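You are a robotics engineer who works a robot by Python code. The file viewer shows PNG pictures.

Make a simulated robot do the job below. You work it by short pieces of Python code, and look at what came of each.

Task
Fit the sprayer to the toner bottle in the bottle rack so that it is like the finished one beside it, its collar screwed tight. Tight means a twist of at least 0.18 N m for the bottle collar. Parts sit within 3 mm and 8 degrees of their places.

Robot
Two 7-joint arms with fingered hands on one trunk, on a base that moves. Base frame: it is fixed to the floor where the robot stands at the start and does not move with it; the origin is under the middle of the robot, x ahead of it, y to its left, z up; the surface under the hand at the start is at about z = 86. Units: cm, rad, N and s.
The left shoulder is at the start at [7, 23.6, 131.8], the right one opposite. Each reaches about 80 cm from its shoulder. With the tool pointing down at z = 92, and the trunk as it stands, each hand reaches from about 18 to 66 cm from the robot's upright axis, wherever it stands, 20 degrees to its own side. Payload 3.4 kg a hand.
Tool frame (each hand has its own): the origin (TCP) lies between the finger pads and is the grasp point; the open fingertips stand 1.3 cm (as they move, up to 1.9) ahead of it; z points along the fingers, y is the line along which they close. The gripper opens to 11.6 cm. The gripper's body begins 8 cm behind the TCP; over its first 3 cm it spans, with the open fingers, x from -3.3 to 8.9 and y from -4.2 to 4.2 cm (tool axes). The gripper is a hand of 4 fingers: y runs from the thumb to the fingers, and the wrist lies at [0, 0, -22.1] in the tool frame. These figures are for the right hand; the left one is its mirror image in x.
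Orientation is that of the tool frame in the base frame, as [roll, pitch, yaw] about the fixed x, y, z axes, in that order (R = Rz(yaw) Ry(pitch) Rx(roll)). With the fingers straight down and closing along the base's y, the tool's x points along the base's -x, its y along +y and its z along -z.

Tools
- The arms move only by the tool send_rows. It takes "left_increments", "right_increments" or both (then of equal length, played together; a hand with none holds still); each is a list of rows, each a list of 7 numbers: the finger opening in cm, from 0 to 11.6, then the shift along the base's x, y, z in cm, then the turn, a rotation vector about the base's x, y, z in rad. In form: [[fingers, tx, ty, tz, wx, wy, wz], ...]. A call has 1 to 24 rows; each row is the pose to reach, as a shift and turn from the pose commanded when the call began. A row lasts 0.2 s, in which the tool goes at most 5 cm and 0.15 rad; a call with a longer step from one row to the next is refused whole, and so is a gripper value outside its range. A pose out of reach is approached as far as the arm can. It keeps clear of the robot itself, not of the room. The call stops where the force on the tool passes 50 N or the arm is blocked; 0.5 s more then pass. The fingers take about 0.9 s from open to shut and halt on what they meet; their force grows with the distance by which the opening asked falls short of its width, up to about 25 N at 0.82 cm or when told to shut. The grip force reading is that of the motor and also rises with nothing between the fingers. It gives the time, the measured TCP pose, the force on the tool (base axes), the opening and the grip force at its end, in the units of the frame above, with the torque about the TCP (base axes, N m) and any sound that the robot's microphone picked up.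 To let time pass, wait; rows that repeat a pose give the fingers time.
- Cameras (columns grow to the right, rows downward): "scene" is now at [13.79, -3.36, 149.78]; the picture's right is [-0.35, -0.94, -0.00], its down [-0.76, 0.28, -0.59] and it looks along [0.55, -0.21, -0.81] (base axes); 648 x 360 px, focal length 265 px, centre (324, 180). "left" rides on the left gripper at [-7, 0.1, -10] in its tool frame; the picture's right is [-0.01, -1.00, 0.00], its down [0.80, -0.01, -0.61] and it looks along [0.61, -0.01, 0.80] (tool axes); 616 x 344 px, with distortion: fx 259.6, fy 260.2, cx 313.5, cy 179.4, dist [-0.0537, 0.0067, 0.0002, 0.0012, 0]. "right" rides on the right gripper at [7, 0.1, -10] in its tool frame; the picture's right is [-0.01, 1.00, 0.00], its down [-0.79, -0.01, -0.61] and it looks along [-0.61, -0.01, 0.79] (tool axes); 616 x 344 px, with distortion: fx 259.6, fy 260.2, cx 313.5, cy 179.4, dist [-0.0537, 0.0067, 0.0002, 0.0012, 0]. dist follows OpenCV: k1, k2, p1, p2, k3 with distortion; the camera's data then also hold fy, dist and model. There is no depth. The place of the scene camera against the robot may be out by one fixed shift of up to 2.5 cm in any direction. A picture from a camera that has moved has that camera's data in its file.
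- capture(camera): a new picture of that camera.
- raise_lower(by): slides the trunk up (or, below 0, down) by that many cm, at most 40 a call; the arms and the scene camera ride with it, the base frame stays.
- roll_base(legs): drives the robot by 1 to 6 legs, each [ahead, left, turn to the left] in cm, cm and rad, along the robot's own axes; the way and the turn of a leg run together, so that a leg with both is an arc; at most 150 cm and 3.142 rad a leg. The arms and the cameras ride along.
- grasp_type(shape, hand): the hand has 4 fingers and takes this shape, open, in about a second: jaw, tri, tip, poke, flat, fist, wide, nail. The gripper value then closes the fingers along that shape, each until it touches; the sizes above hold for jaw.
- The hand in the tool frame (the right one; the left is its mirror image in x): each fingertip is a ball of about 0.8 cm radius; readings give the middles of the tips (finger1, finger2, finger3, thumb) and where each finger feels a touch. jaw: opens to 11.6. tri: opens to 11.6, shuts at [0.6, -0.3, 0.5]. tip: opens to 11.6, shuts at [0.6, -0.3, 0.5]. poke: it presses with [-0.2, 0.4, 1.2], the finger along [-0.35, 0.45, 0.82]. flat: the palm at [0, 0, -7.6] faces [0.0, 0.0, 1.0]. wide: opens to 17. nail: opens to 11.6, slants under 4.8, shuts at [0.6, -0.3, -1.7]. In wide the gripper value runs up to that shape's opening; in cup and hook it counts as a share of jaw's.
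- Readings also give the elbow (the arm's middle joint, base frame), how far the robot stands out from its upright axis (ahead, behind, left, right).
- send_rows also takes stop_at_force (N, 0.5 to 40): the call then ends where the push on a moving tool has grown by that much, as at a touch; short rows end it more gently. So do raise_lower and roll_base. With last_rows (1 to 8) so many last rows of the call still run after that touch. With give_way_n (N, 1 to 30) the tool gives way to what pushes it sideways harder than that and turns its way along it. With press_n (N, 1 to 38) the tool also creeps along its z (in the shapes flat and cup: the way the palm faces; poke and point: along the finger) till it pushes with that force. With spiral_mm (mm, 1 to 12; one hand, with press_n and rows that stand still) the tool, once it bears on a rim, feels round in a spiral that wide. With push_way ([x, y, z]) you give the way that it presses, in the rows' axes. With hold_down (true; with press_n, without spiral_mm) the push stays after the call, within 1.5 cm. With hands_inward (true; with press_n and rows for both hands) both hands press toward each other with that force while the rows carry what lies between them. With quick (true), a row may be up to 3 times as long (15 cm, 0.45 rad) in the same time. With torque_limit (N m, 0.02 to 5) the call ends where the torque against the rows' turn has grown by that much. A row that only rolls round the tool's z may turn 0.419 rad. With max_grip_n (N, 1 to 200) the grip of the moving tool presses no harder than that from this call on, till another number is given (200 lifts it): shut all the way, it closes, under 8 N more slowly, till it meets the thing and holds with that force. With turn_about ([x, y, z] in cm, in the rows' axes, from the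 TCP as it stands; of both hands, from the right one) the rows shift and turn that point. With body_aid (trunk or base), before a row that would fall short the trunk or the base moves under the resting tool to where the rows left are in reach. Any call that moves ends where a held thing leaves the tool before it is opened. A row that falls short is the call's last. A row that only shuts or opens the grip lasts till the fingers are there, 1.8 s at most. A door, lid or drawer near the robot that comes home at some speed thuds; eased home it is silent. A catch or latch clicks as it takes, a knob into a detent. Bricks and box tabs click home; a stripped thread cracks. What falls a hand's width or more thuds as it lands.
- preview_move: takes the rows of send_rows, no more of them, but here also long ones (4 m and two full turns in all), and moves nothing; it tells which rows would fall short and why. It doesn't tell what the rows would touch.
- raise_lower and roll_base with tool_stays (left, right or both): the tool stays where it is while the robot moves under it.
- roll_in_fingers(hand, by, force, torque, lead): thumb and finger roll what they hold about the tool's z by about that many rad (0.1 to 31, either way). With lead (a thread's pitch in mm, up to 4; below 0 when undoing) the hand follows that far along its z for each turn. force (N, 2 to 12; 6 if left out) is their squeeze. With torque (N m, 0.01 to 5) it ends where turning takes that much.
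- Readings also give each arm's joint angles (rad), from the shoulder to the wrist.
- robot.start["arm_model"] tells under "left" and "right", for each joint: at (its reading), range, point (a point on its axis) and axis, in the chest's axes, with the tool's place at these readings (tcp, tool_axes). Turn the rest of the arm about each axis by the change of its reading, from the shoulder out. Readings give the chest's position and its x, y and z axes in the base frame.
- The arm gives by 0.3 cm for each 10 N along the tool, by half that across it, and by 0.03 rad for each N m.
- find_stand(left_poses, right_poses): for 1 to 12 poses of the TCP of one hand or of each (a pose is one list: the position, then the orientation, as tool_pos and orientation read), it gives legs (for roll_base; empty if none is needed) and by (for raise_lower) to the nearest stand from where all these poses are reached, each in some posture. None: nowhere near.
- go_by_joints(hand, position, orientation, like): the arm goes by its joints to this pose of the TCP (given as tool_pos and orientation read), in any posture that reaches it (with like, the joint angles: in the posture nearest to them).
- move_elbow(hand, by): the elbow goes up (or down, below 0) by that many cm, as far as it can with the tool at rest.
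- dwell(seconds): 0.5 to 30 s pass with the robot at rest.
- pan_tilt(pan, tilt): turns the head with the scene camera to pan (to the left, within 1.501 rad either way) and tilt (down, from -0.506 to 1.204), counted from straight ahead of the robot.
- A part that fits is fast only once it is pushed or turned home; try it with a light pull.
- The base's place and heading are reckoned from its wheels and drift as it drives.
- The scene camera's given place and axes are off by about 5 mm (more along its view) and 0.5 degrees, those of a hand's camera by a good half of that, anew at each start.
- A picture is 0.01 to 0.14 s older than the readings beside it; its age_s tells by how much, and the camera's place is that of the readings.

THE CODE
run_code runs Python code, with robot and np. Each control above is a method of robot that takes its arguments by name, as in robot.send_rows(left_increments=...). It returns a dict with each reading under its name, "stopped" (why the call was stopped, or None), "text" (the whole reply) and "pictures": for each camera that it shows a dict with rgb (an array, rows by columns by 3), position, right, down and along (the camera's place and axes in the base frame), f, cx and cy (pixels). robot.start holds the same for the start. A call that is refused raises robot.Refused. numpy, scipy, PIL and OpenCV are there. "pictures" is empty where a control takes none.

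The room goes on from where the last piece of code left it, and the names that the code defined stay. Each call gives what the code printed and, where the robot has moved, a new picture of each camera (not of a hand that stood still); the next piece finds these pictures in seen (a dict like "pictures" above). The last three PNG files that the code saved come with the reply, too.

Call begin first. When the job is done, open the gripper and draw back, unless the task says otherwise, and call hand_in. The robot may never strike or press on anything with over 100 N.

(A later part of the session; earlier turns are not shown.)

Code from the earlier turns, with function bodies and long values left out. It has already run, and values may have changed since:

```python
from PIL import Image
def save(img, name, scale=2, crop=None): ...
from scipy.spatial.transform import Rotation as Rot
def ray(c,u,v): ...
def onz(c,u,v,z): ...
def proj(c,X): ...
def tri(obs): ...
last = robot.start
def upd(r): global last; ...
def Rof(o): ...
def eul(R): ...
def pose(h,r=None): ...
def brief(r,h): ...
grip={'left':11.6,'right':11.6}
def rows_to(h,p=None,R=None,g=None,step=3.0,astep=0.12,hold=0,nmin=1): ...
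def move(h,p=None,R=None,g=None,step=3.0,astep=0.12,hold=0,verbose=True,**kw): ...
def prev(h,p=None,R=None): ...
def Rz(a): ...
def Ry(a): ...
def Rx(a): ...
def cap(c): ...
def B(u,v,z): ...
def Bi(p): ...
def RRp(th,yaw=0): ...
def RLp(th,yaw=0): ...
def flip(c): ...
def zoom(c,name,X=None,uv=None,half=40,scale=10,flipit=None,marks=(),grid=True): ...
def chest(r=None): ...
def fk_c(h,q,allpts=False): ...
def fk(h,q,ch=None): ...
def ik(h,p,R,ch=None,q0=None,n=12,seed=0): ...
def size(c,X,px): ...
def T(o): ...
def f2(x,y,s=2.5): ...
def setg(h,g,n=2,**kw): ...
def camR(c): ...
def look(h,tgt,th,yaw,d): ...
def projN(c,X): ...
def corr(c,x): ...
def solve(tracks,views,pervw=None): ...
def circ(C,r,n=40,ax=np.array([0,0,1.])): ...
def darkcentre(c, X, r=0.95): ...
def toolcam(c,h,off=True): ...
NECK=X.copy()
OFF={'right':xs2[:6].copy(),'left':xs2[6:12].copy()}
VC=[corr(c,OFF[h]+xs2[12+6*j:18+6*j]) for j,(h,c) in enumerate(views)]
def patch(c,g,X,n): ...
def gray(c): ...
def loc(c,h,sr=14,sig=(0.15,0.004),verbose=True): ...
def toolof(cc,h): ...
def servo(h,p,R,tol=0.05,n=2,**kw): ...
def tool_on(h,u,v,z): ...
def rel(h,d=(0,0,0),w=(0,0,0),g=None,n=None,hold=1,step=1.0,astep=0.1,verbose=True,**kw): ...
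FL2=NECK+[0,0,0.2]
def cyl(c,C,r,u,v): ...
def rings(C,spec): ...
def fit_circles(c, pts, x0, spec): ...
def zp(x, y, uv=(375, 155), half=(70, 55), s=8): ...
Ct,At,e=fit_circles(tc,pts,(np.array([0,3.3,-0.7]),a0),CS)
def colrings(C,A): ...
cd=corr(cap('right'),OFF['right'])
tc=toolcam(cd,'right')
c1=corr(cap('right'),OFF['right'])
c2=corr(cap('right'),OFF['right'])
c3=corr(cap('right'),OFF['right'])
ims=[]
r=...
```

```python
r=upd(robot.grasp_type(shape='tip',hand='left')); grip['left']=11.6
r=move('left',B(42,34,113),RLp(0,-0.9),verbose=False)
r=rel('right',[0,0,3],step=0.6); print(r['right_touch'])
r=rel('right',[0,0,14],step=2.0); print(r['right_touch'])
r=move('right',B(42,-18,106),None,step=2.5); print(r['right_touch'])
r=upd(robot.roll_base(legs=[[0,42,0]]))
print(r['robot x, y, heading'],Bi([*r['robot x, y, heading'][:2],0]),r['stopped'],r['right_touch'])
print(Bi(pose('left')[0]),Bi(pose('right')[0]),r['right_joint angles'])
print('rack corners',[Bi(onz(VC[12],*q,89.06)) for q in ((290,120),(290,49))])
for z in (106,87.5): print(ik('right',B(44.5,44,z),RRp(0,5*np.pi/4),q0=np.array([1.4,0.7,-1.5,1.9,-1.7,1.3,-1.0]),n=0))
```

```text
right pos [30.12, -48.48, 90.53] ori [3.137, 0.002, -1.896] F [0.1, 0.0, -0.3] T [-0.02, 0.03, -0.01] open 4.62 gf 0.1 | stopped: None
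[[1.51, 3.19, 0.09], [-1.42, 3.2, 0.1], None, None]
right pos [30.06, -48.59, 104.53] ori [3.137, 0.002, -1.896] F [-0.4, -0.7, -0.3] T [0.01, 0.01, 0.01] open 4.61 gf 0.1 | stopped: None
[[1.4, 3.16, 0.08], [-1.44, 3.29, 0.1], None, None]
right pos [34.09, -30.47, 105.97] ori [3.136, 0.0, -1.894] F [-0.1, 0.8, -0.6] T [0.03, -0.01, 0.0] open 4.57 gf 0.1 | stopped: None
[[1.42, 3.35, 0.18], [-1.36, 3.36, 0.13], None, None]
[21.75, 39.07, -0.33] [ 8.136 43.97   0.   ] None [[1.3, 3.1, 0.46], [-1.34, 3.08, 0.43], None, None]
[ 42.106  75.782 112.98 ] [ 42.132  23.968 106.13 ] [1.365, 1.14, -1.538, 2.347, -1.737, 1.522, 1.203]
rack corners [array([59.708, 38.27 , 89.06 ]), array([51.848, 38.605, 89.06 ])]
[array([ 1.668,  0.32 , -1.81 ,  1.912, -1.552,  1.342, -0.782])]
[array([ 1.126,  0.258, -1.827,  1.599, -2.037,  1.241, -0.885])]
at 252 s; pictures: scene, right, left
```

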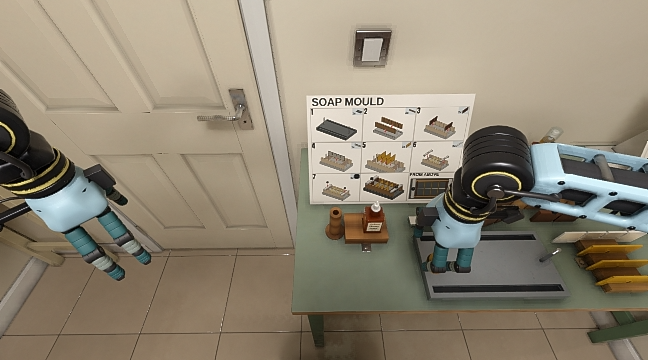

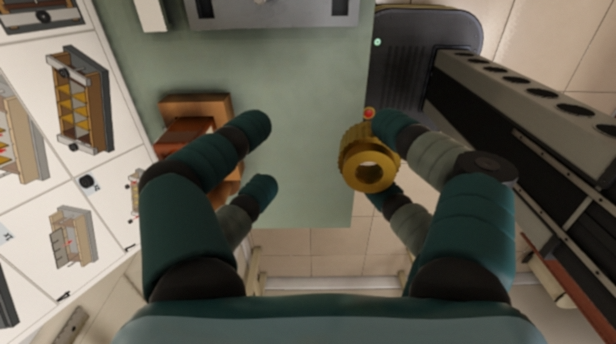

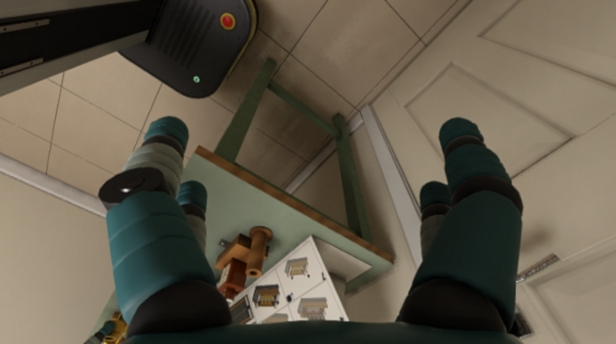

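```python
c0=seen['right']
p0=pose('right')[0]
d1=B(45.5,31,98)-p0; d2=B(45.5,33,88.6)-p0
rows=[[4.6,*map(float,d1*t),0,0,0] for t in (0.1,0.3,0.55,0.8,1.0)]+[[4.6,*map(float,d1+(d2-d1)*t),0,0,0] for t in (0.25,0.5,0.72,0.88,0.97,1.0)]
r=upd(robot.send_rows(right_increments=rows)); brief(r,'right'); print(r.get('right_touch')); print(r['text'][-400:])
c1=cap('right')
ims=[zoom(toolcam(c,'right'),'a.png',uv=(370,160),half=(45,45),scale=8,marks=colrings(Ct,At)) for c in (c0,c1)]
Image.fromarray(np.hstack(ims)).save('a.png')
```

```text
right pos [53.61, 16.69, 88.61] ori [3.137, 0.0, -1.893] F [0.5, -0.7, -1.0] T [-0.02, 0.02, 0.01] open 4.59 gf 0.1 | stopped: None
[[1.29, 3.06, 0.51], [-1.34, 3.08, 0.41], None, None]
.087, 1.251, 1.299]
right_elbow: [35.52, -5.66, 121.44]
right joints allow a turn about the tool's z of: [2.269, -4.538]
trunk travel left (down, up): [-83.7, 10.3]
robot x, y, heading: [21.75, 39.06, -0.33]
stands out: [43.9, 26.3, 57.6, 44.2]
chest position: [22.1, 39.07, 133.11]
chest axes: [[0.9461, -0.324, -0.0021], [0.324, 0.9461, -0.0008], [0.0022, 0.0001, 1.0]]
head pan, tilt: [0.0, 0.901]
at 256 s; pictures: scene, right, a.png
```

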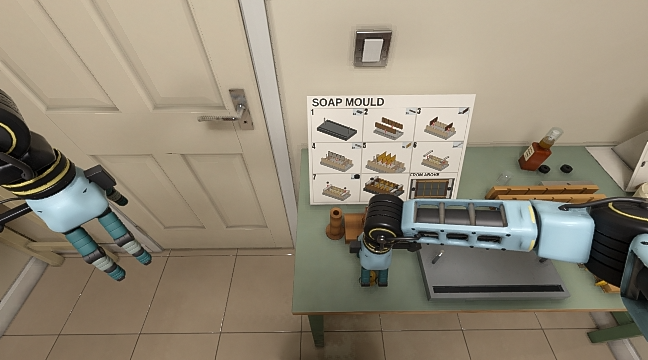

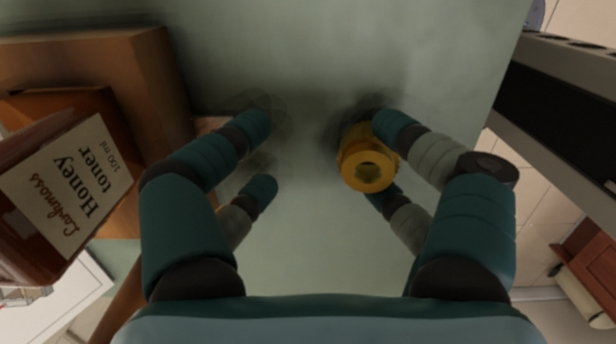

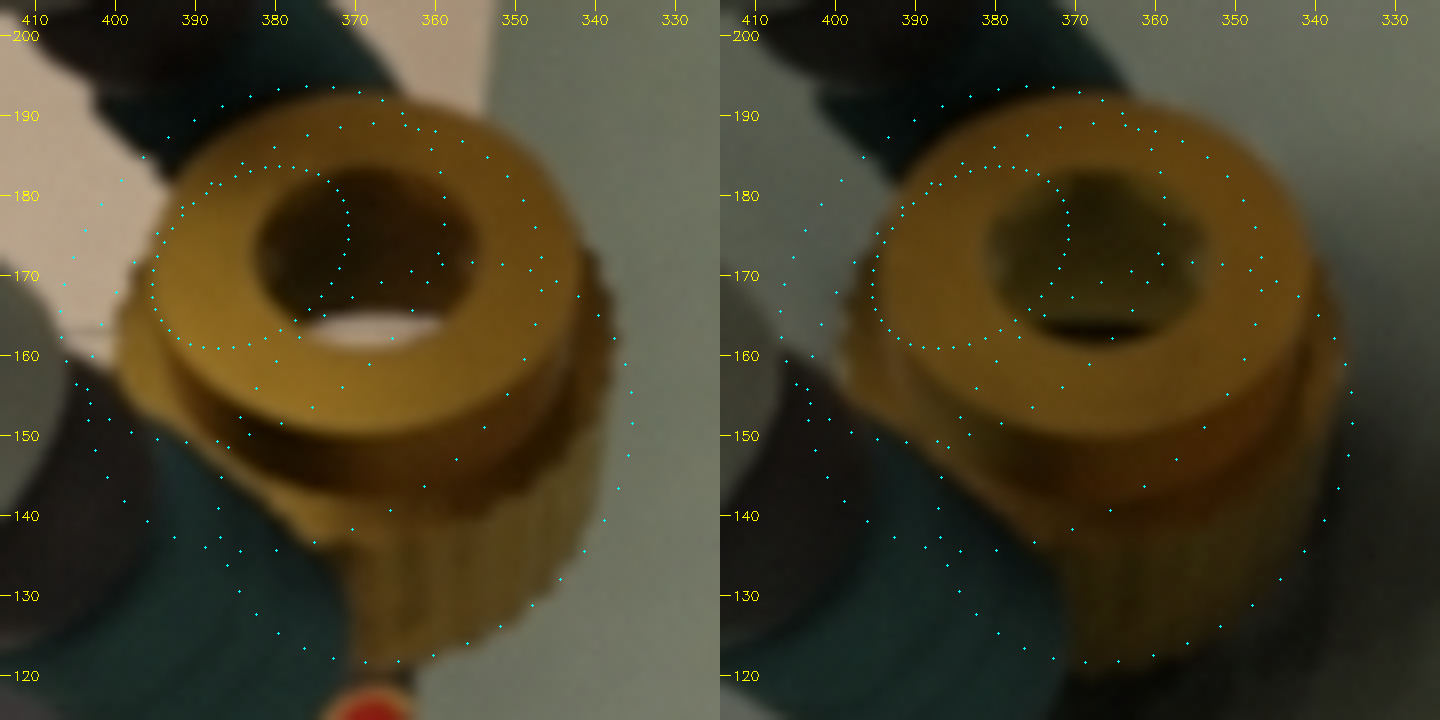

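```python
r=rel('right',[0,0,-1.2],n=12,stop_at_force=2.5); print(r.get('right_touch'))
r=upd(robot.dwell(seconds=2)); print(r['right_mean force'],r.get('right_touch'),r['right_tool_pos'])
c0=cap('right')
r=rel('right',B(-0.8,0,-0.1),n=16,stop_at_force=5); print(r.get('right_touch'))
c1=cap('right')
ims=[zoom(toolcam(c,'right'),'a.png',uv=(360,160),half=(50,45),scale=8,marks=colrings(Ct,At)) for c in (c0,c1)]
Image.fromarray(np.hstack(ims)).save('a.png')
```

```text
right pos [53.56, 16.7, 87.38] ori [3.137, 0.0, -1.893] F [0.6, 0.3, 2.1] T [-0.03, -0.01, 0.01] open 4.59 gf 0.1 | stopped: stopped in row 13 (right hand): the force on the tool changed by as much as was asked; the commanded pose now lies on the row's line, as far along as the tool got
[[1.32, 3.04, 0.33], [-1.37, 3.09, 0.32], None, [2.14, -3.42, 1.38]]
[-0.02, 0.09, 1.38] [[1.3, 3.07, 0.37], [-1.36, 3.06, 0.5], [-1.91, -3.39, 1.36], [2.28, -3.35, 1.37]] [53.55, 16.68, 87.38]
right pos [52.95, 16.96, 87.33] ori [3.138, 0.0, -1.893] F [1.1, -2.1, 4.2] T [-0.02, -0.01, 0.0] open 4.63 gf 0.0 | stopped: None
[[1.54, 3.07, 0.82], [-1.71, 3.18, 1.05], [-1.89, -3.4, 1.31], [2.08, -3.36, 1.3]]
at 265 s; pictures: scene, right, a.png
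```

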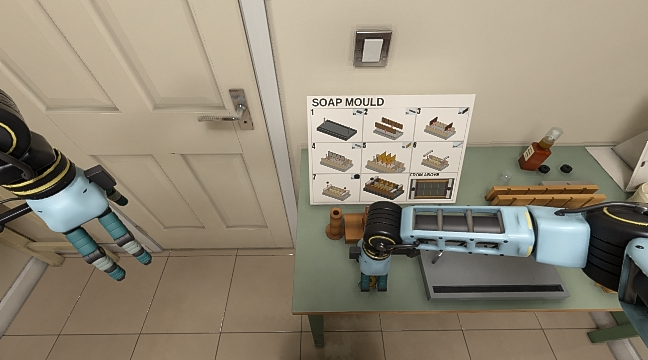

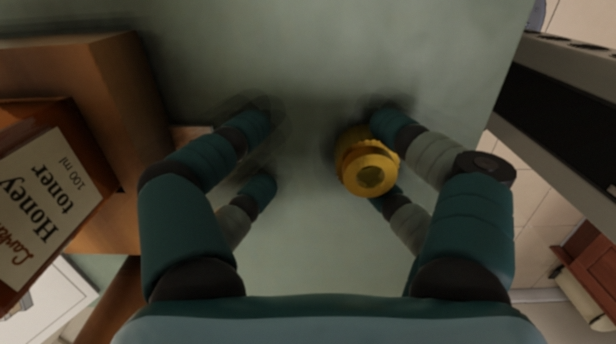

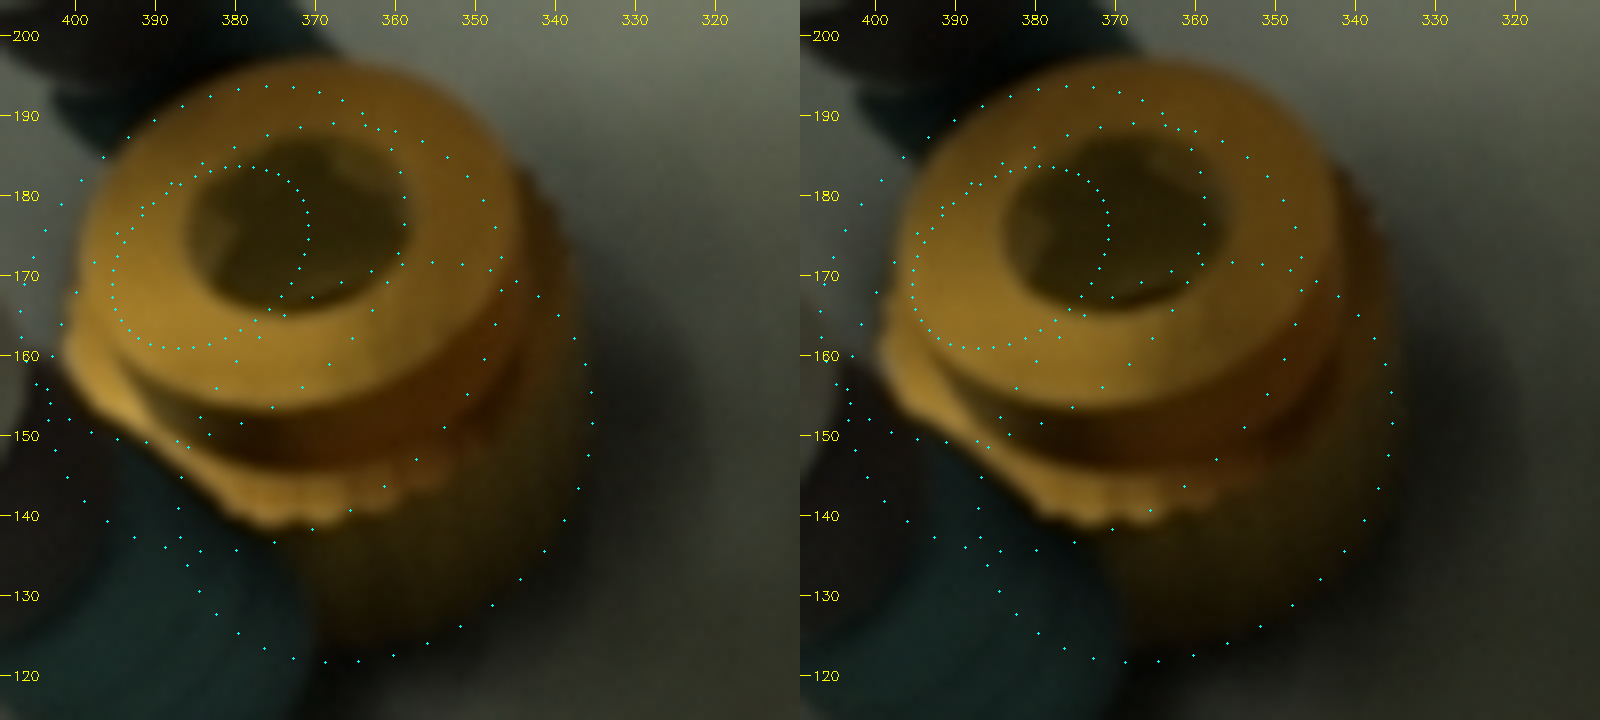

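```python
r=rel('right',B(0.8,0,0.35),n=6); print(r.get('right_touch'))
ims=[]
for i in range(3):
    r=upd(robot.dwell(seconds=15)); print(r['right_mean force'],r.get('right_touch'),r['right_tool_pos'])
    ims.append(zoom(toolcam(cap('right'),'right'),'a.png',uv=(360,160),half=(45,45),scale=7,marks=colrings(Ct,At)))
    if not r.get('right_touch') or not any(r['right_touch']): break
Image.fromarray(np.hstack(ims)).save('a.png')
```

```text
right pos [53.6, 16.77, 87.66] ori [3.137, 0.0, -1.893] F [-0.7, 0.4, -0.5] T [0.02, -0.06, -0.02] open 4.52 gf 0.1 | stopped: None
[[1.27, 3.02, 0.46], [-1.38, 3.0, 0.36], None, None]
[-0.02, -0.01, -0.2] [[1.34, 2.98, 0.58], [-1.38, 2.94, 0.5], None, None] [53.58, 16.72, 87.68]
[0.05, 0.02, -0.15] [[1.29, 2.98, 0.42], [-1.4, 2.96, 0.47], None, None] [53.58, 16.72, 87.68]
[-0.06, -0.02, -0.09] [[1.33, 3.03, 0.5], [-1.34, 3.03, 0.5], None, None] [53.58, 16.72, 87.68]
at 311 s; pictures: scene, right, a.png
```

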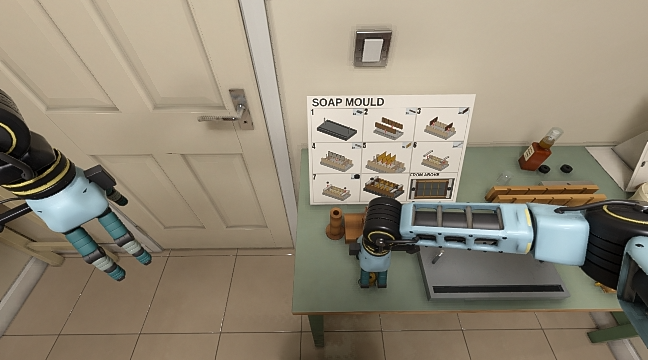

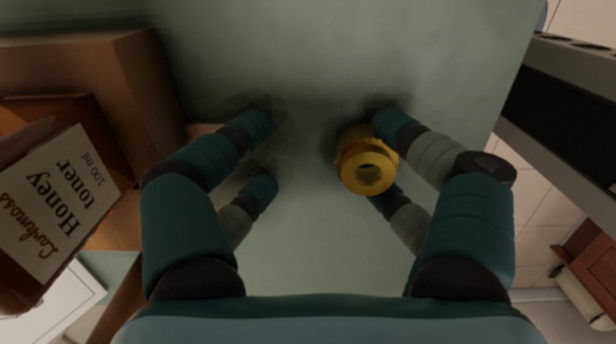

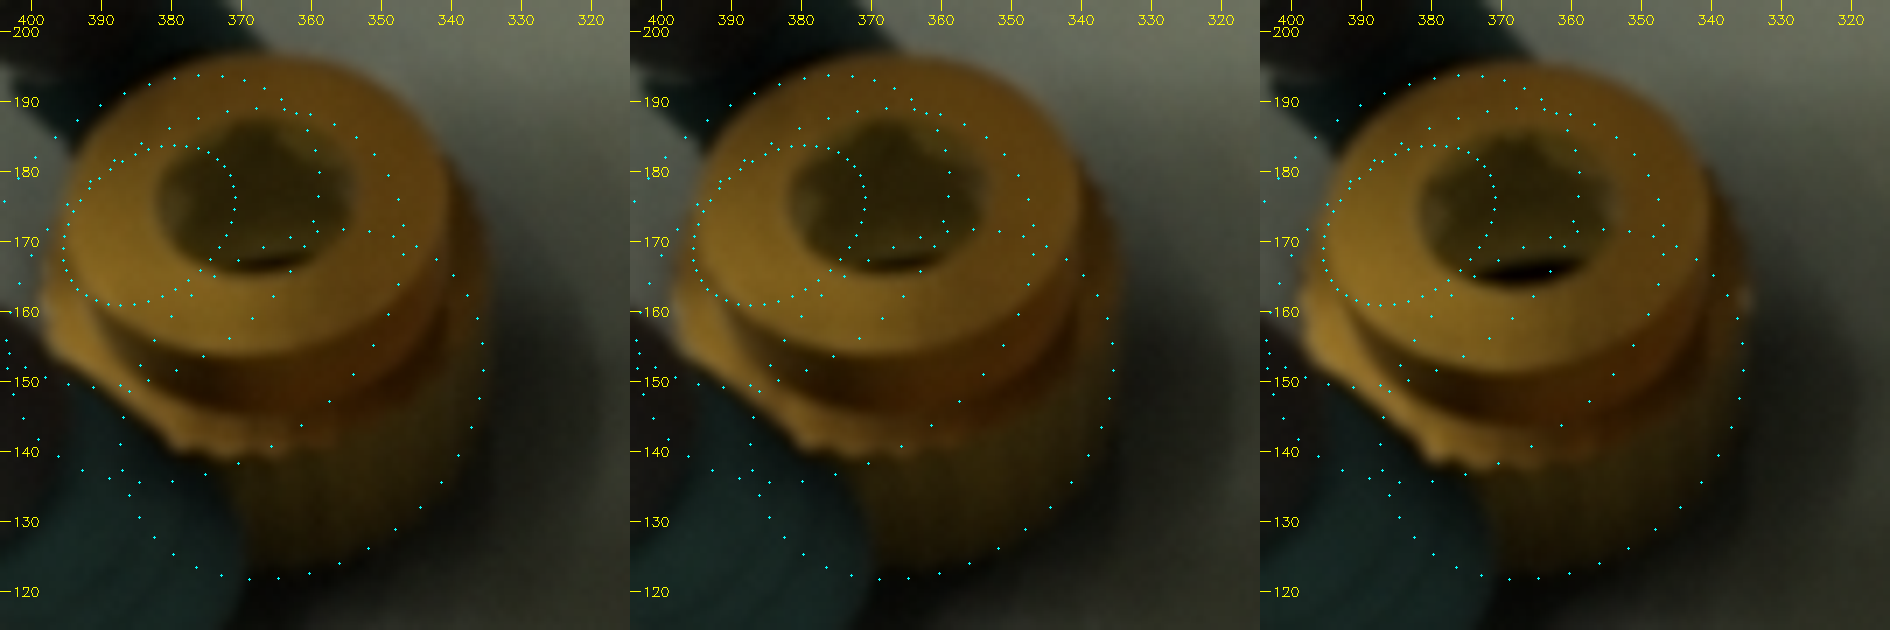

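```python
r=rel('right',B(-0.5,0,0.1),n=2)
w=np.array([0,0,-1.2])
r=rel('right',B(-0.5,-1,0),w=w,astep=0.08); print(r.get('right_touch'),r['right_joint angles'])
r=rel('right',B(0,0,-0.3),n=3,stop_at_force=2); print(r.get('right_touch'))
ims=[]
for g0,g1 in ((4.6,7),(7,9.4)):
    rows=[[float(g),0,0,0,0,0,0] for g in np.linspace(g0+0.3,g1,8)]
    grip['right']=g1
    r=upd(robot.send_rows(right_increments=rows+[rows[-1]],stop_at_force=6)); brief(r,'right'); print(r.get('right_touch'),r['right_fingertips'])
    ims.append(flip(cap('right')))
    if r['stopped']: break
save(np.vstack(ims),'a.png',1.6)
```

```text
right pos [53.11, 16.89, 87.72] ori [3.137, 0.0, -1.893] F [0.6, 1.1, 0.7] T [-0.01, 0.0, 0.01] open 4.53 gf 0.0 | stopped: None
right pos [52.48, 15.95, 87.74] ori [3.138, -0.006, -3.089] F [0.4, 0.3, -0.7] T [-0.02, -0.01, 0.01] open 4.42 gf 0.1 | stopped: None
[[1.26, 3.03, 0.47], [-1.38, 3.07, 0.48], None, None] [0.89, 0.689, -1.557, 1.857, -2.201, 1.332, 2.429]
right pos [52.34, 16.04, 87.44] ori [3.139, -0.005, -3.087] F [0.6, 0.6, -0.4] T [0.04, 0.03, 0.01] open 4.51 gf 0.0 | stopped: None
[[1.28, 3.05, 0.47], [-1.39, 3.01, 0.56], None, None]
right pos [52.32, 16.01, 87.42] ori [3.139, -0.005, -3.087] F [0.0, 0.6, -0.2] T [0.02, 0.03, 0.01] open 7.14 gf 0.1 | stopped: None
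[[1.32, 4.36, 0.4], [-1.39, 4.27, 0.4], None, None] [[1.94, 4.52, 0.5], [-1.85, 4.4, 0.45], [-1.92, -4.27, 0.55], [1.81, -4.34, 0.54]]
right pos [52.32, 16.0, 87.42] ori [3.139, -0.005, -3.087] F [-0.6, 0.1, -0.3] T [0.02, -0.01, -0.01] open 9.43 gf 0.0 | stopped: None
None [[1.94, 5.53, 0.47], [-1.91, 5.54, 0.47], [-1.85, -5.41, 0.55], [1.81, -5.54, 0.51]]
at 323 s; pictures: scene, right, a.png
```

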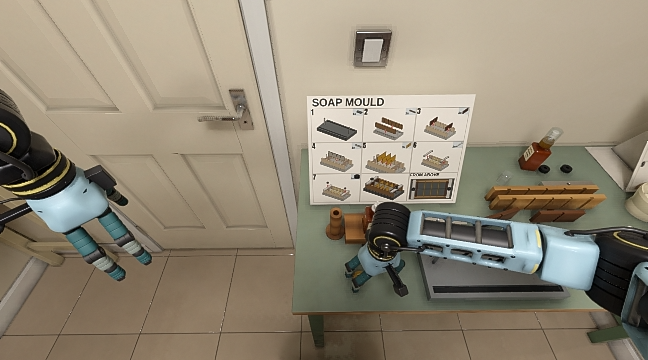

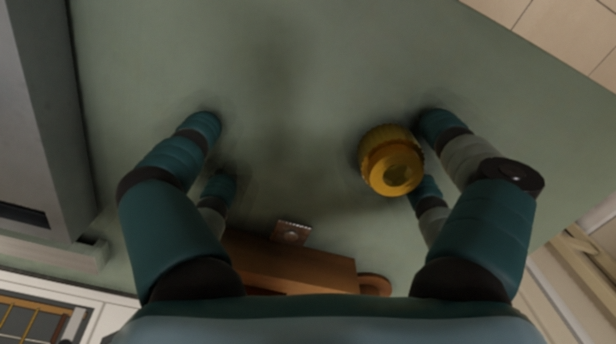

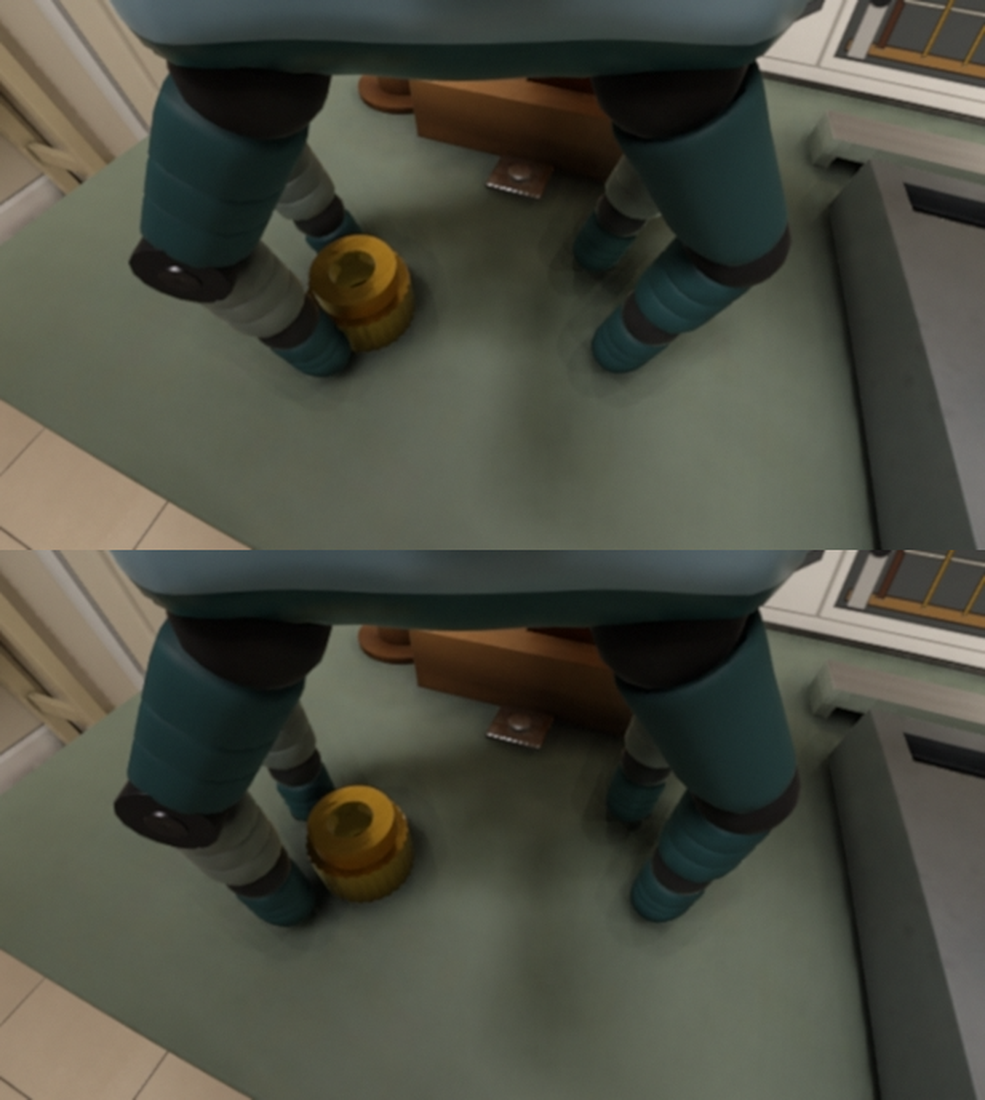

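```python
ca=corr(cap('right'),OFF['right'])
C0=onz(ca,398.5,175.5,88.5); print(Bi(C0))
r=rel('right',RRp(0,0.37)@np.array([0,0.3,0]),n=1,verbose=False)
r=rel('right',[0,0,5],step=1.0)
r=upd(robot.grasp_type(shape='tip',hand='right')); grip['right']=11.6
RG=RRp(0,0.5); PINR=np.array([1.88,0.08,0.45])
r=move('right',C0*[1,1,0]+[0,0,91.5]-RG@PINR,RG,g=5.2,step=1.5,hold=4)
cb=corr(cap('right'),OFF['right'])
print(r['right_joint angles'],r['right_fingertips'])
zoom(cb,'a.png',X=C0,half=(70,45),scale=9,marks=colrings(C0,np.array([0,0,1.])))
```

```text
[43.    35.283 88.5  ]
right pos [52.38, 16.31, 92.32] ori [3.137, -0.004, -3.09] F [-0.8, -0.3, -1.4] T [0.02, 0.03, 0.01] open 9.43 gf 0.1 | stopped: None
right pos [53.89, 19.92, 91.99] ori [-3.135, 0.007, -2.975] F [-1.2, -0.9, -0.1] T [-0.01, -0.03, 0.0] open 5.15 gf 0.1 | stopped: None
[0.97, 0.588, -1.543, 1.904, -2.155, 1.449, 2.419] [[1.95, 3.32, 0.38], [-1.87, 3.38, 0.52], [-1.87, -3.2, 0.53], [1.9, -3.48, 0.39]]
at 327 s; pictures: scene, right, a.png
```

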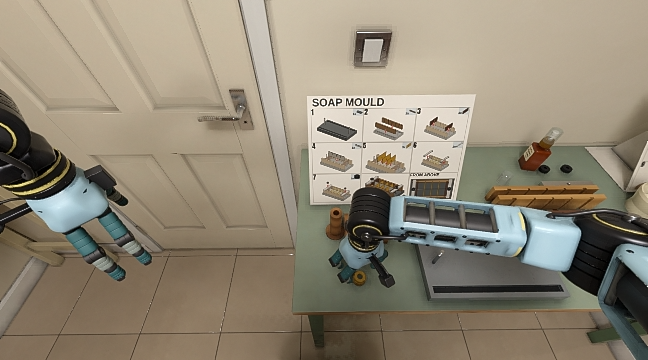

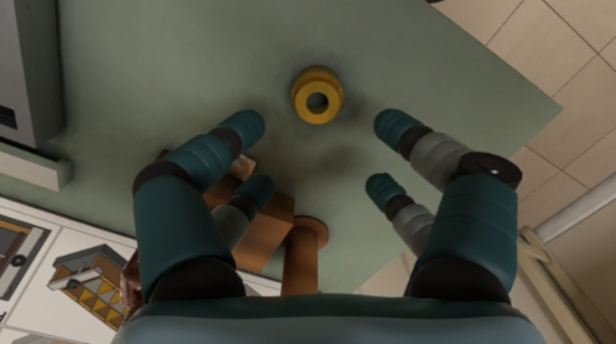

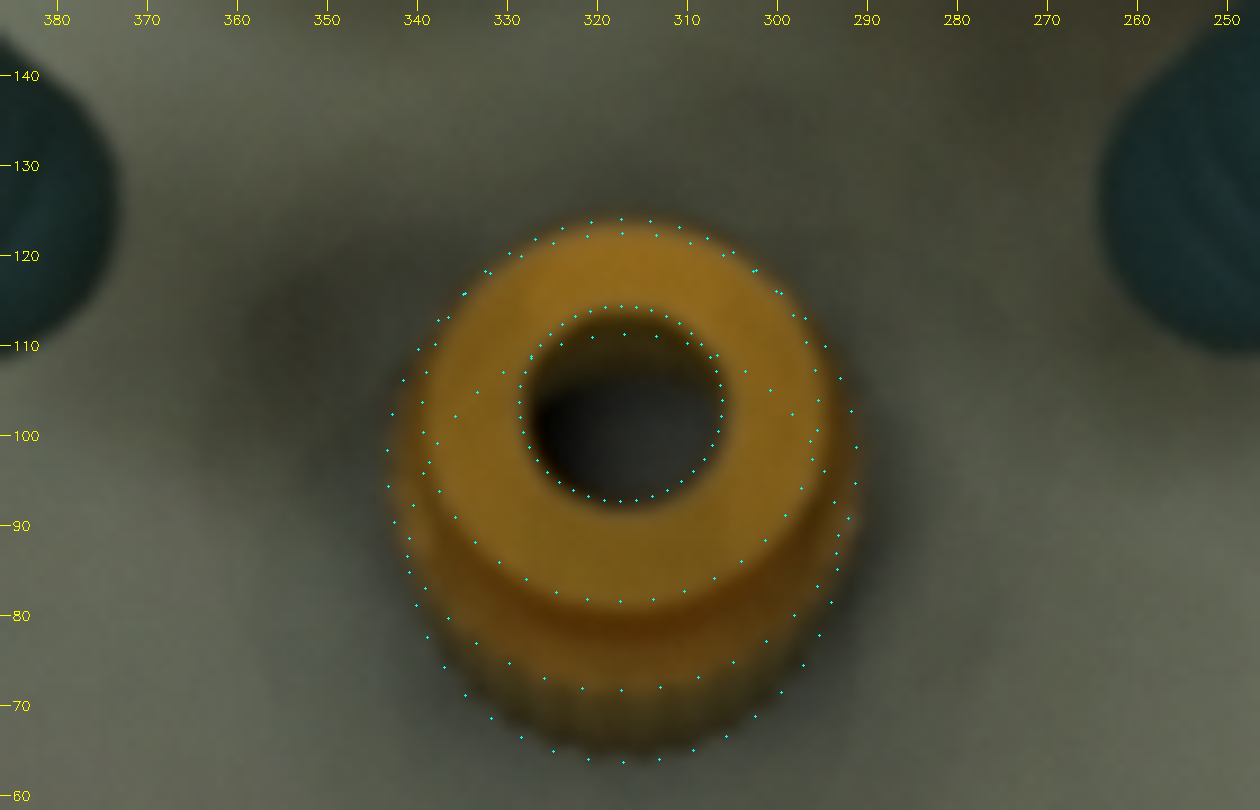

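```python
pt,Rt=toolof(cb,'right'); Cn=onz(cb,316.9,102.9,88.5); print(Rt.T@(Cn-pt))
wfix=Rot.from_matrix(RG@Rt.T).as_rotvec(); print(wfix)
d=Cn*[1,1,0]+[0,0,87.15]-RG@PINR-pt
rel('right',d*[1,1,0],w=wfix,verbose=False)
rel('right',d*[0,0,1],step=0.4,stop_at_force=3)
cd=corr(cap('right'),OFF['right']); pt,Rt=toolof(cd,'right'); print(Bi(pt),last['right_fingertips'])
tc=toolcam(cd,'right'); UP=np.array([0,0,-1.])
zoom(tc,'a.png',X=PINR,half=(80,50),scale=8,marks=colrings(np.array([PINR[0],PINR[1],pt[2]-88.5]),UP))
```

```text
[ 1.833 -0.037  3.409]
[0.003 0.006 0.008]
right pos [53.99, 19.84, 87.83] ori [3.135, 0.001, -2.965] F [1.3, -0.9, -0.2] T [-0.02, 0.02, -0.03] open 5.2 gf 0.0 | stopped: None
[44.802 36.116 87.654] [[1.9, 3.39, 0.39], [-1.87, 3.38, 0.52], [-1.93, -3.41, 0.39], [1.9, -3.48, 0.39]]
at 331 s; pictures: scene, right, a.png
```

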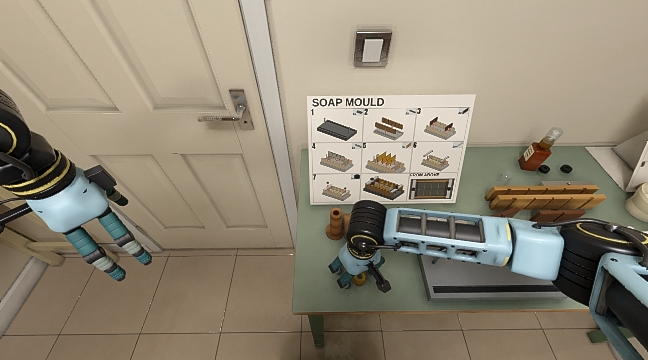

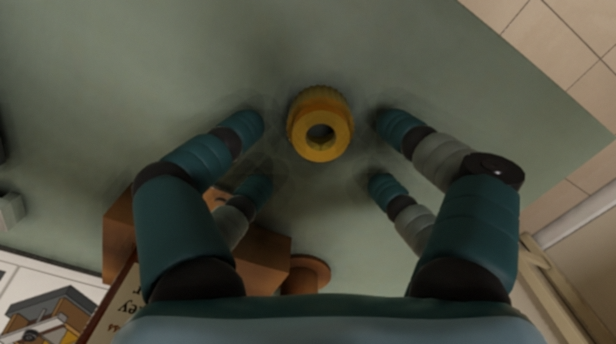

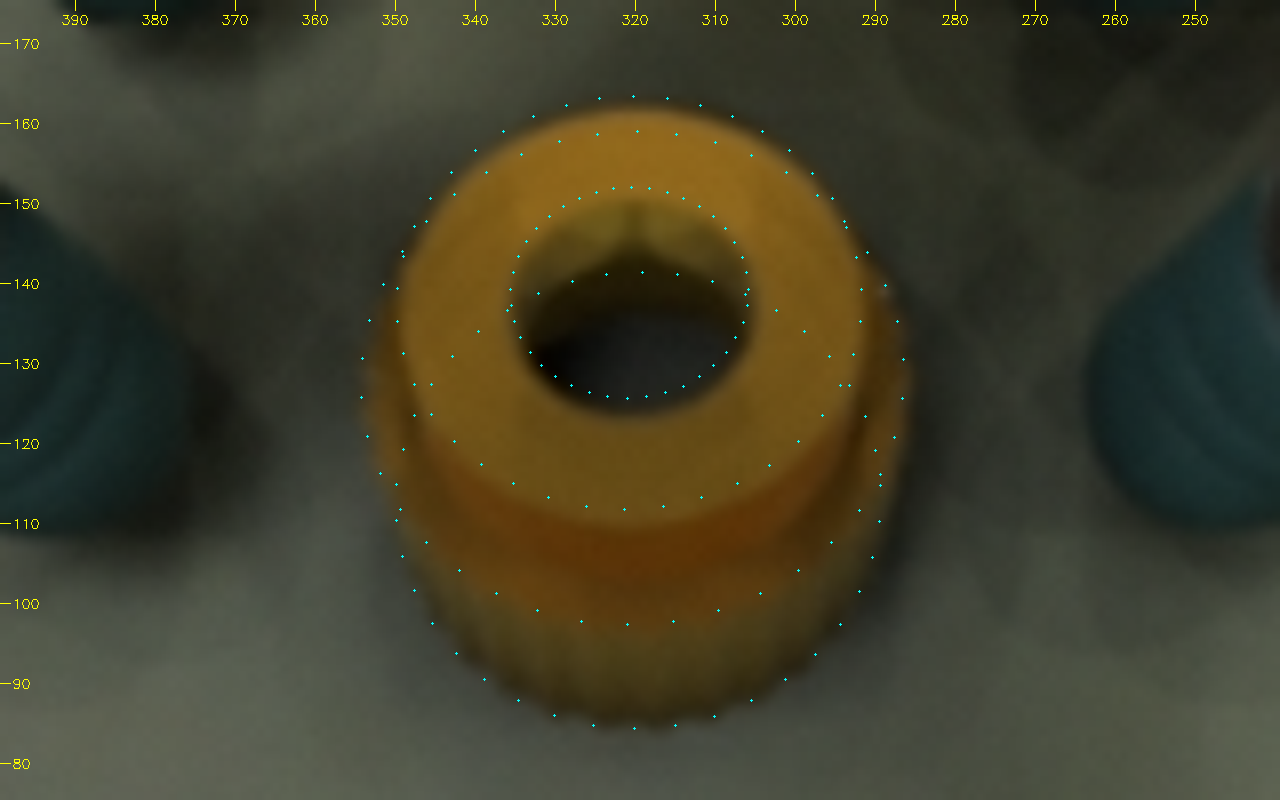

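```python
rel('right',Rt@np.array([0.07,0,0.05]),verbose=False)
grip['right']=0.0
r=upd(robot.send_rows(right_increments=[[0,0,0,0,0,0,0]]*3,max_grip_n=7))
brief(r,'right'); print(r['right_fingertips'],r['right_touch'],r['right_mean force'])
cd=corr(cap('right'),OFF['right']); pt,Rt=toolof(cd,'right'); print(Bi(pt))
tc=toolcam(cd,'right')
zoom(tc,'a.png',X=PINR,half=(80,50),scale=8,marks=colrings(np.array([PINR[0],PINR[1],pt[2]-88.5]),UP))
```

```text
right pos [53.85, 19.83, 87.7] ori [3.135, 0.001, -2.965] F [-0.5, -0.1, 0.8] T [-0.01, 0.02, -0.01] open 1.74 gf 0.0 | stopped: None
Traceback (most recent call last):
  File "code60", line 5, in <module>
    brief(r,'right'); print(r['right_fingertips'],r['right_touch'],r['right_mean force'])
                                                  ~^^^^^^^^^^^^^^^
KeyError: 'right_touch'
at 334 s; pictures: scene, right
```

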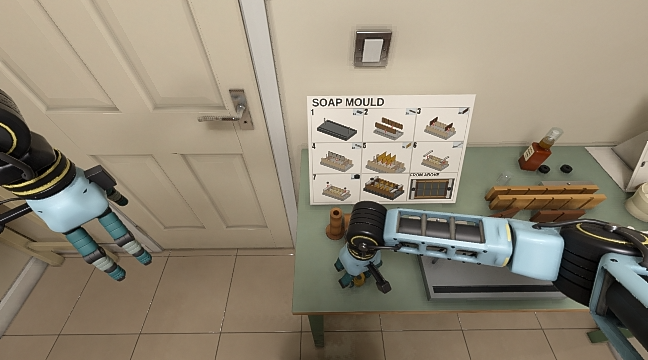

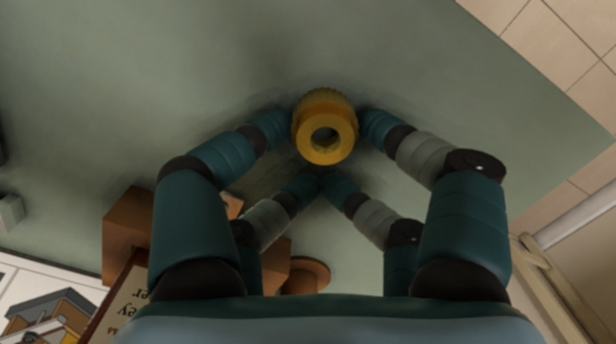

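```python
print(last['right_fingertips'])
r=upd(robot.send_rows(right_increments=[[0,0,0,0,0,0,0]]*6))
brief(r,'right'); print(r['right_fingertips'],r.get('right_touch'),r['right_mean force'])
cd=corr(cap('right'),OFF['right']); pt,Rt=toolof(cd,'right'); print(Bi(pt))
tc=toolcam(cd,'right')
zoom(tc,'a.png',X=PINR,half=(80,50),scale=8,marks=colrings(np.array([PINR[0],PINR[1],pt[2]-88.5]),UP))
```

```text
[[1.92, 2.51, 0.44], [-1.89, 0.67, 0.49], [-1.95, -0.7, 0.52], [1.95, -2.17, 0.5]]
right pos [53.85, 19.83, 87.7] ori [3.135, 0.001, -2.965] F [0.2, -0.3, 0.0] T [0.01, 0.0, -0.02] open 1.62 gf 7.0 | stopped: None
[[1.83, 2.24, 0.42], [-1.88, 0.58, 0.51], [-1.86, -0.56, 0.4], [1.82, -1.87, 0.4]] [[1.94, 1.73, 0.38], None, None, [1.89, -1.35, 0.39]] [0.15, 0.17, -0.01]
[44.794 36.103 87.506]
at 335 s; pictures: scene, a.png
```

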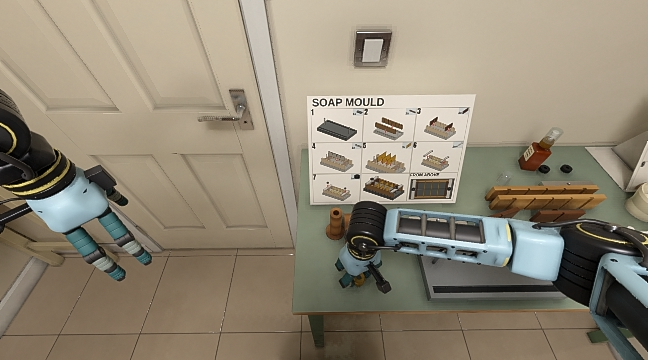

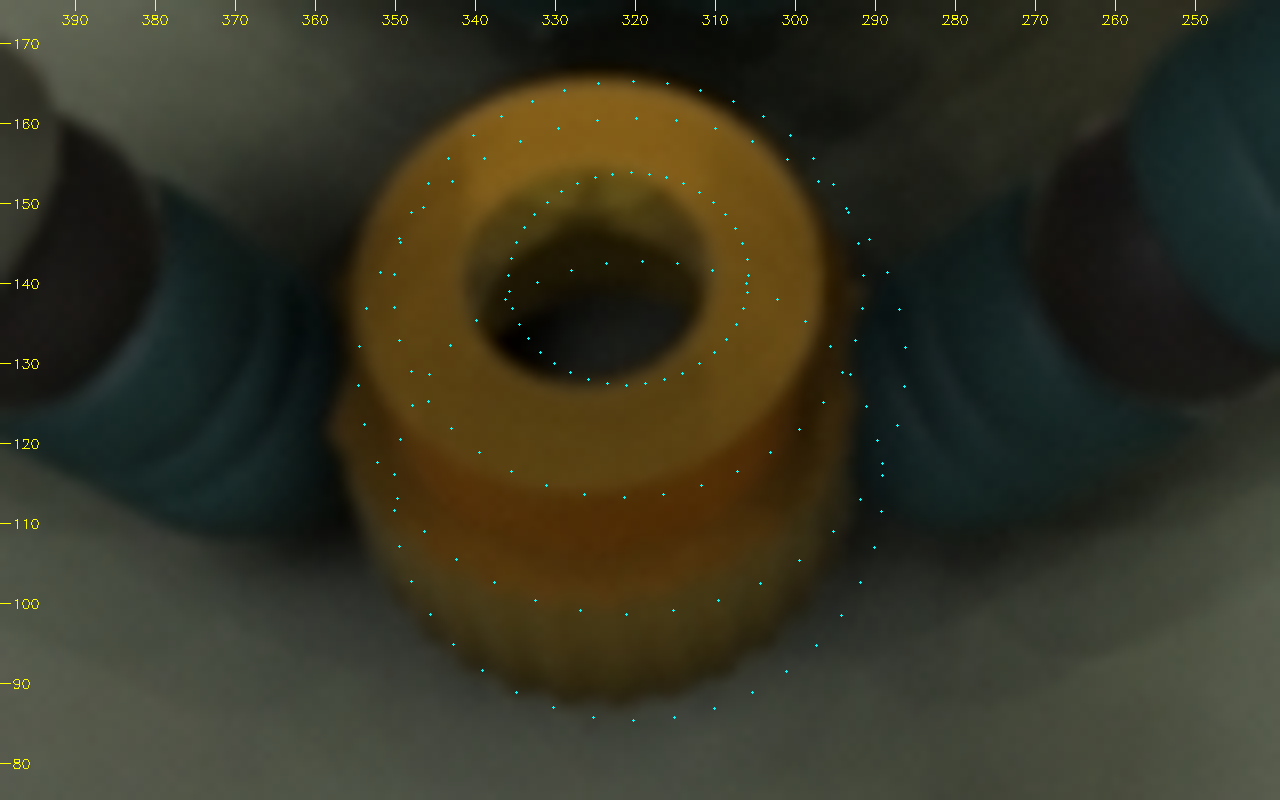

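```python
r=upd(robot.send_rows(right_increments=[[0,0,0,0,0,0,0]]*5,max_grip_n=12))
brief(r,'right'); print(r['right_fingertips'],r.get('right_touch'),r['right_mean force'])
r=rel('right',[0,0,1.0],step=0.3); print(r.get('right_touch'))
c1=cap('right')
OBS_L=(B(56-12*np.cos(-1.07),31.3-12*np.sin(-1.07),101.5),RLp(0.75,-1.07))
print(Bi(OBS_L[0]),ik('left',*OBS_L,q0=np.array(last['left_joint angles']),n=0))
r=rel('right',[0,0,15],step=2); print(r.get('right_touch'))
c2=cap('right')
ims=[zoom(toolcam(c,'right'),'a.png',X=PINR,half=(48,50),scale=9) for c in (c1,c2)]
Image.fromarray(np.hstack(ims)).save('a.png')
```

```text
right pos [53.85, 19.83, 87.7] ori [3.135, 0.001, -2.965] F [0.0, 0.3, -0.2] T [0.0, 0.0, 0.0] open 1.6 gf 11.8 | stopped: None
[[2.0, 2.24, 0.38], [-1.91, 0.54, 0.41], [-1.86, -0.56, 0.4], [1.84, -1.86, 0.38]] [[1.92, 1.73, 0.45], None, None, [1.9, -1.3, 0.39]] [0.09, -0.03, -0.09]
right pos [53.96, 19.87, 88.51] ori [3.135, 0.001, -2.965] F [0.5, 0.4, -0.2] T [-0.01, -0.01, -0.01] open 1.6 gf 12.0 | stopped: None
[[1.93, 1.71, 0.4], None, None, [1.81, -1.34, 0.48]]
[ 50.239  41.826 101.5  ] [array([ 0.763,  0.704, -1.26 ,  2.084, -2.378,  0.906,  1.818])]
right pos [53.89, 19.81, 103.64] ori [3.135, 0.003, -2.965] F [0.5, 0.1, 0.1] T [-0.03, 0.0, 0.0] open 1.6 gf 12.2 | stopped: None
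[[1.84, 1.65, 0.36], None, None, [1.88, -1.32, 0.4]]
at 340 s; pictures: scene, right, a.png
```

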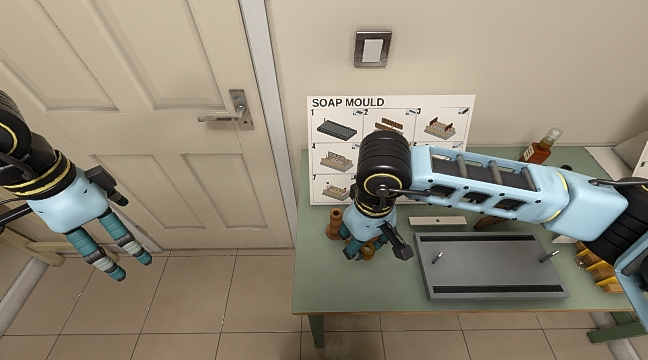

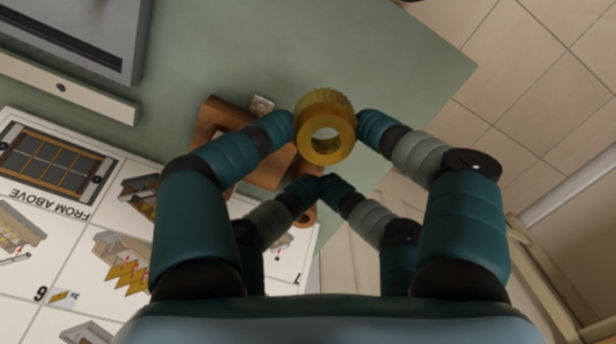

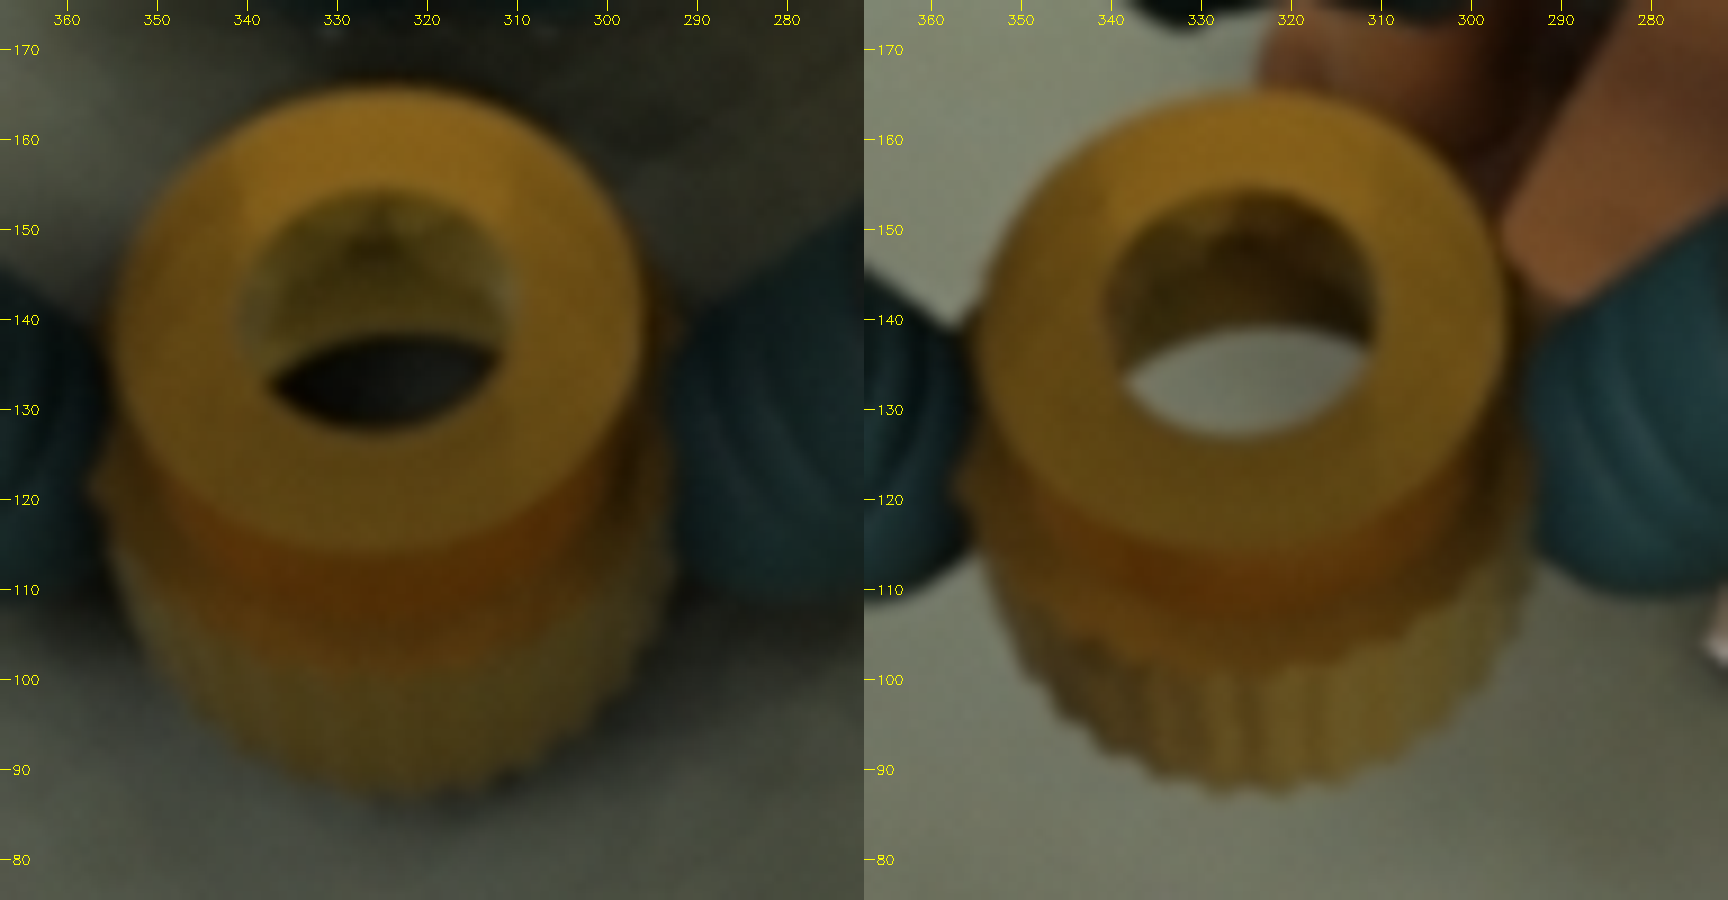

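```python
COL_T=np.array([1.9,0.25,-0.97])
r=move('right',NECK*[1,1,0]+[0,0,104.5]-RG@COL_T,RG,step=1.5)
print(r['right_joint angles'])
r=move('left',OBS_L[0]+B(-2,6,6),OBS_L[1],verbose=False)
r=move('left',*OBS_L,step=2)
print(r['left_joint angles'],Bi(r['left_elbow']))
cl=loc(cap('left'),'left',sig=(0.5,0.008)); cr=loc(cap('right'),'right',sig=(0.5,0.008))
mk=[circ(FL2,1.09,24),circ(FL2+[0,0,1.47],0.585,16),FL2+[0,0,2.62]]
zoom(cl,'a.png',X=NECK+[0,0,3.5],half=(45,55),scale=9,marks=mk)
zoom(cr,'b.png',X=NECK+[0,0,4.5],half=(48,55),scale=9,marks=mk)
```

```text
right pos [64.91, 12.0, 103.56] ori [-3.14, -0.002, -2.966] F [1.0, 0.4, -0.3] T [-0.02, -0.02, -0.03] open 1.6 gf 12.1 | stopped: None
[1.215, 0.55, -1.332, 1.583, -1.874, 1.62, 2.053]
left pos [61.07, 23.48, 101.28] ori [-3.142, -0.747, -1.396] F [0.2, -0.1, -0.2] T [-0.01, -0.01, 0.02] open 11.59 gf 0.0 | stopped: None
[0.953, 0.742, -1.456, 2.091, -2.368, 0.813, 1.944] [ 33.644  83.736 120.54 ]
loc left 59 shift(bench) [-0.101  0.12  -0.051] rot [-0.002  0.     0.001] med px 0.10660116001693609
loc right 44 shift(bench) [-0.062  0.238  0.072] rot [-0.    -0.    -0.003] med px 0.13164361940776814
at 348 s; pictures: scene, right, left, a.png, b.png
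```

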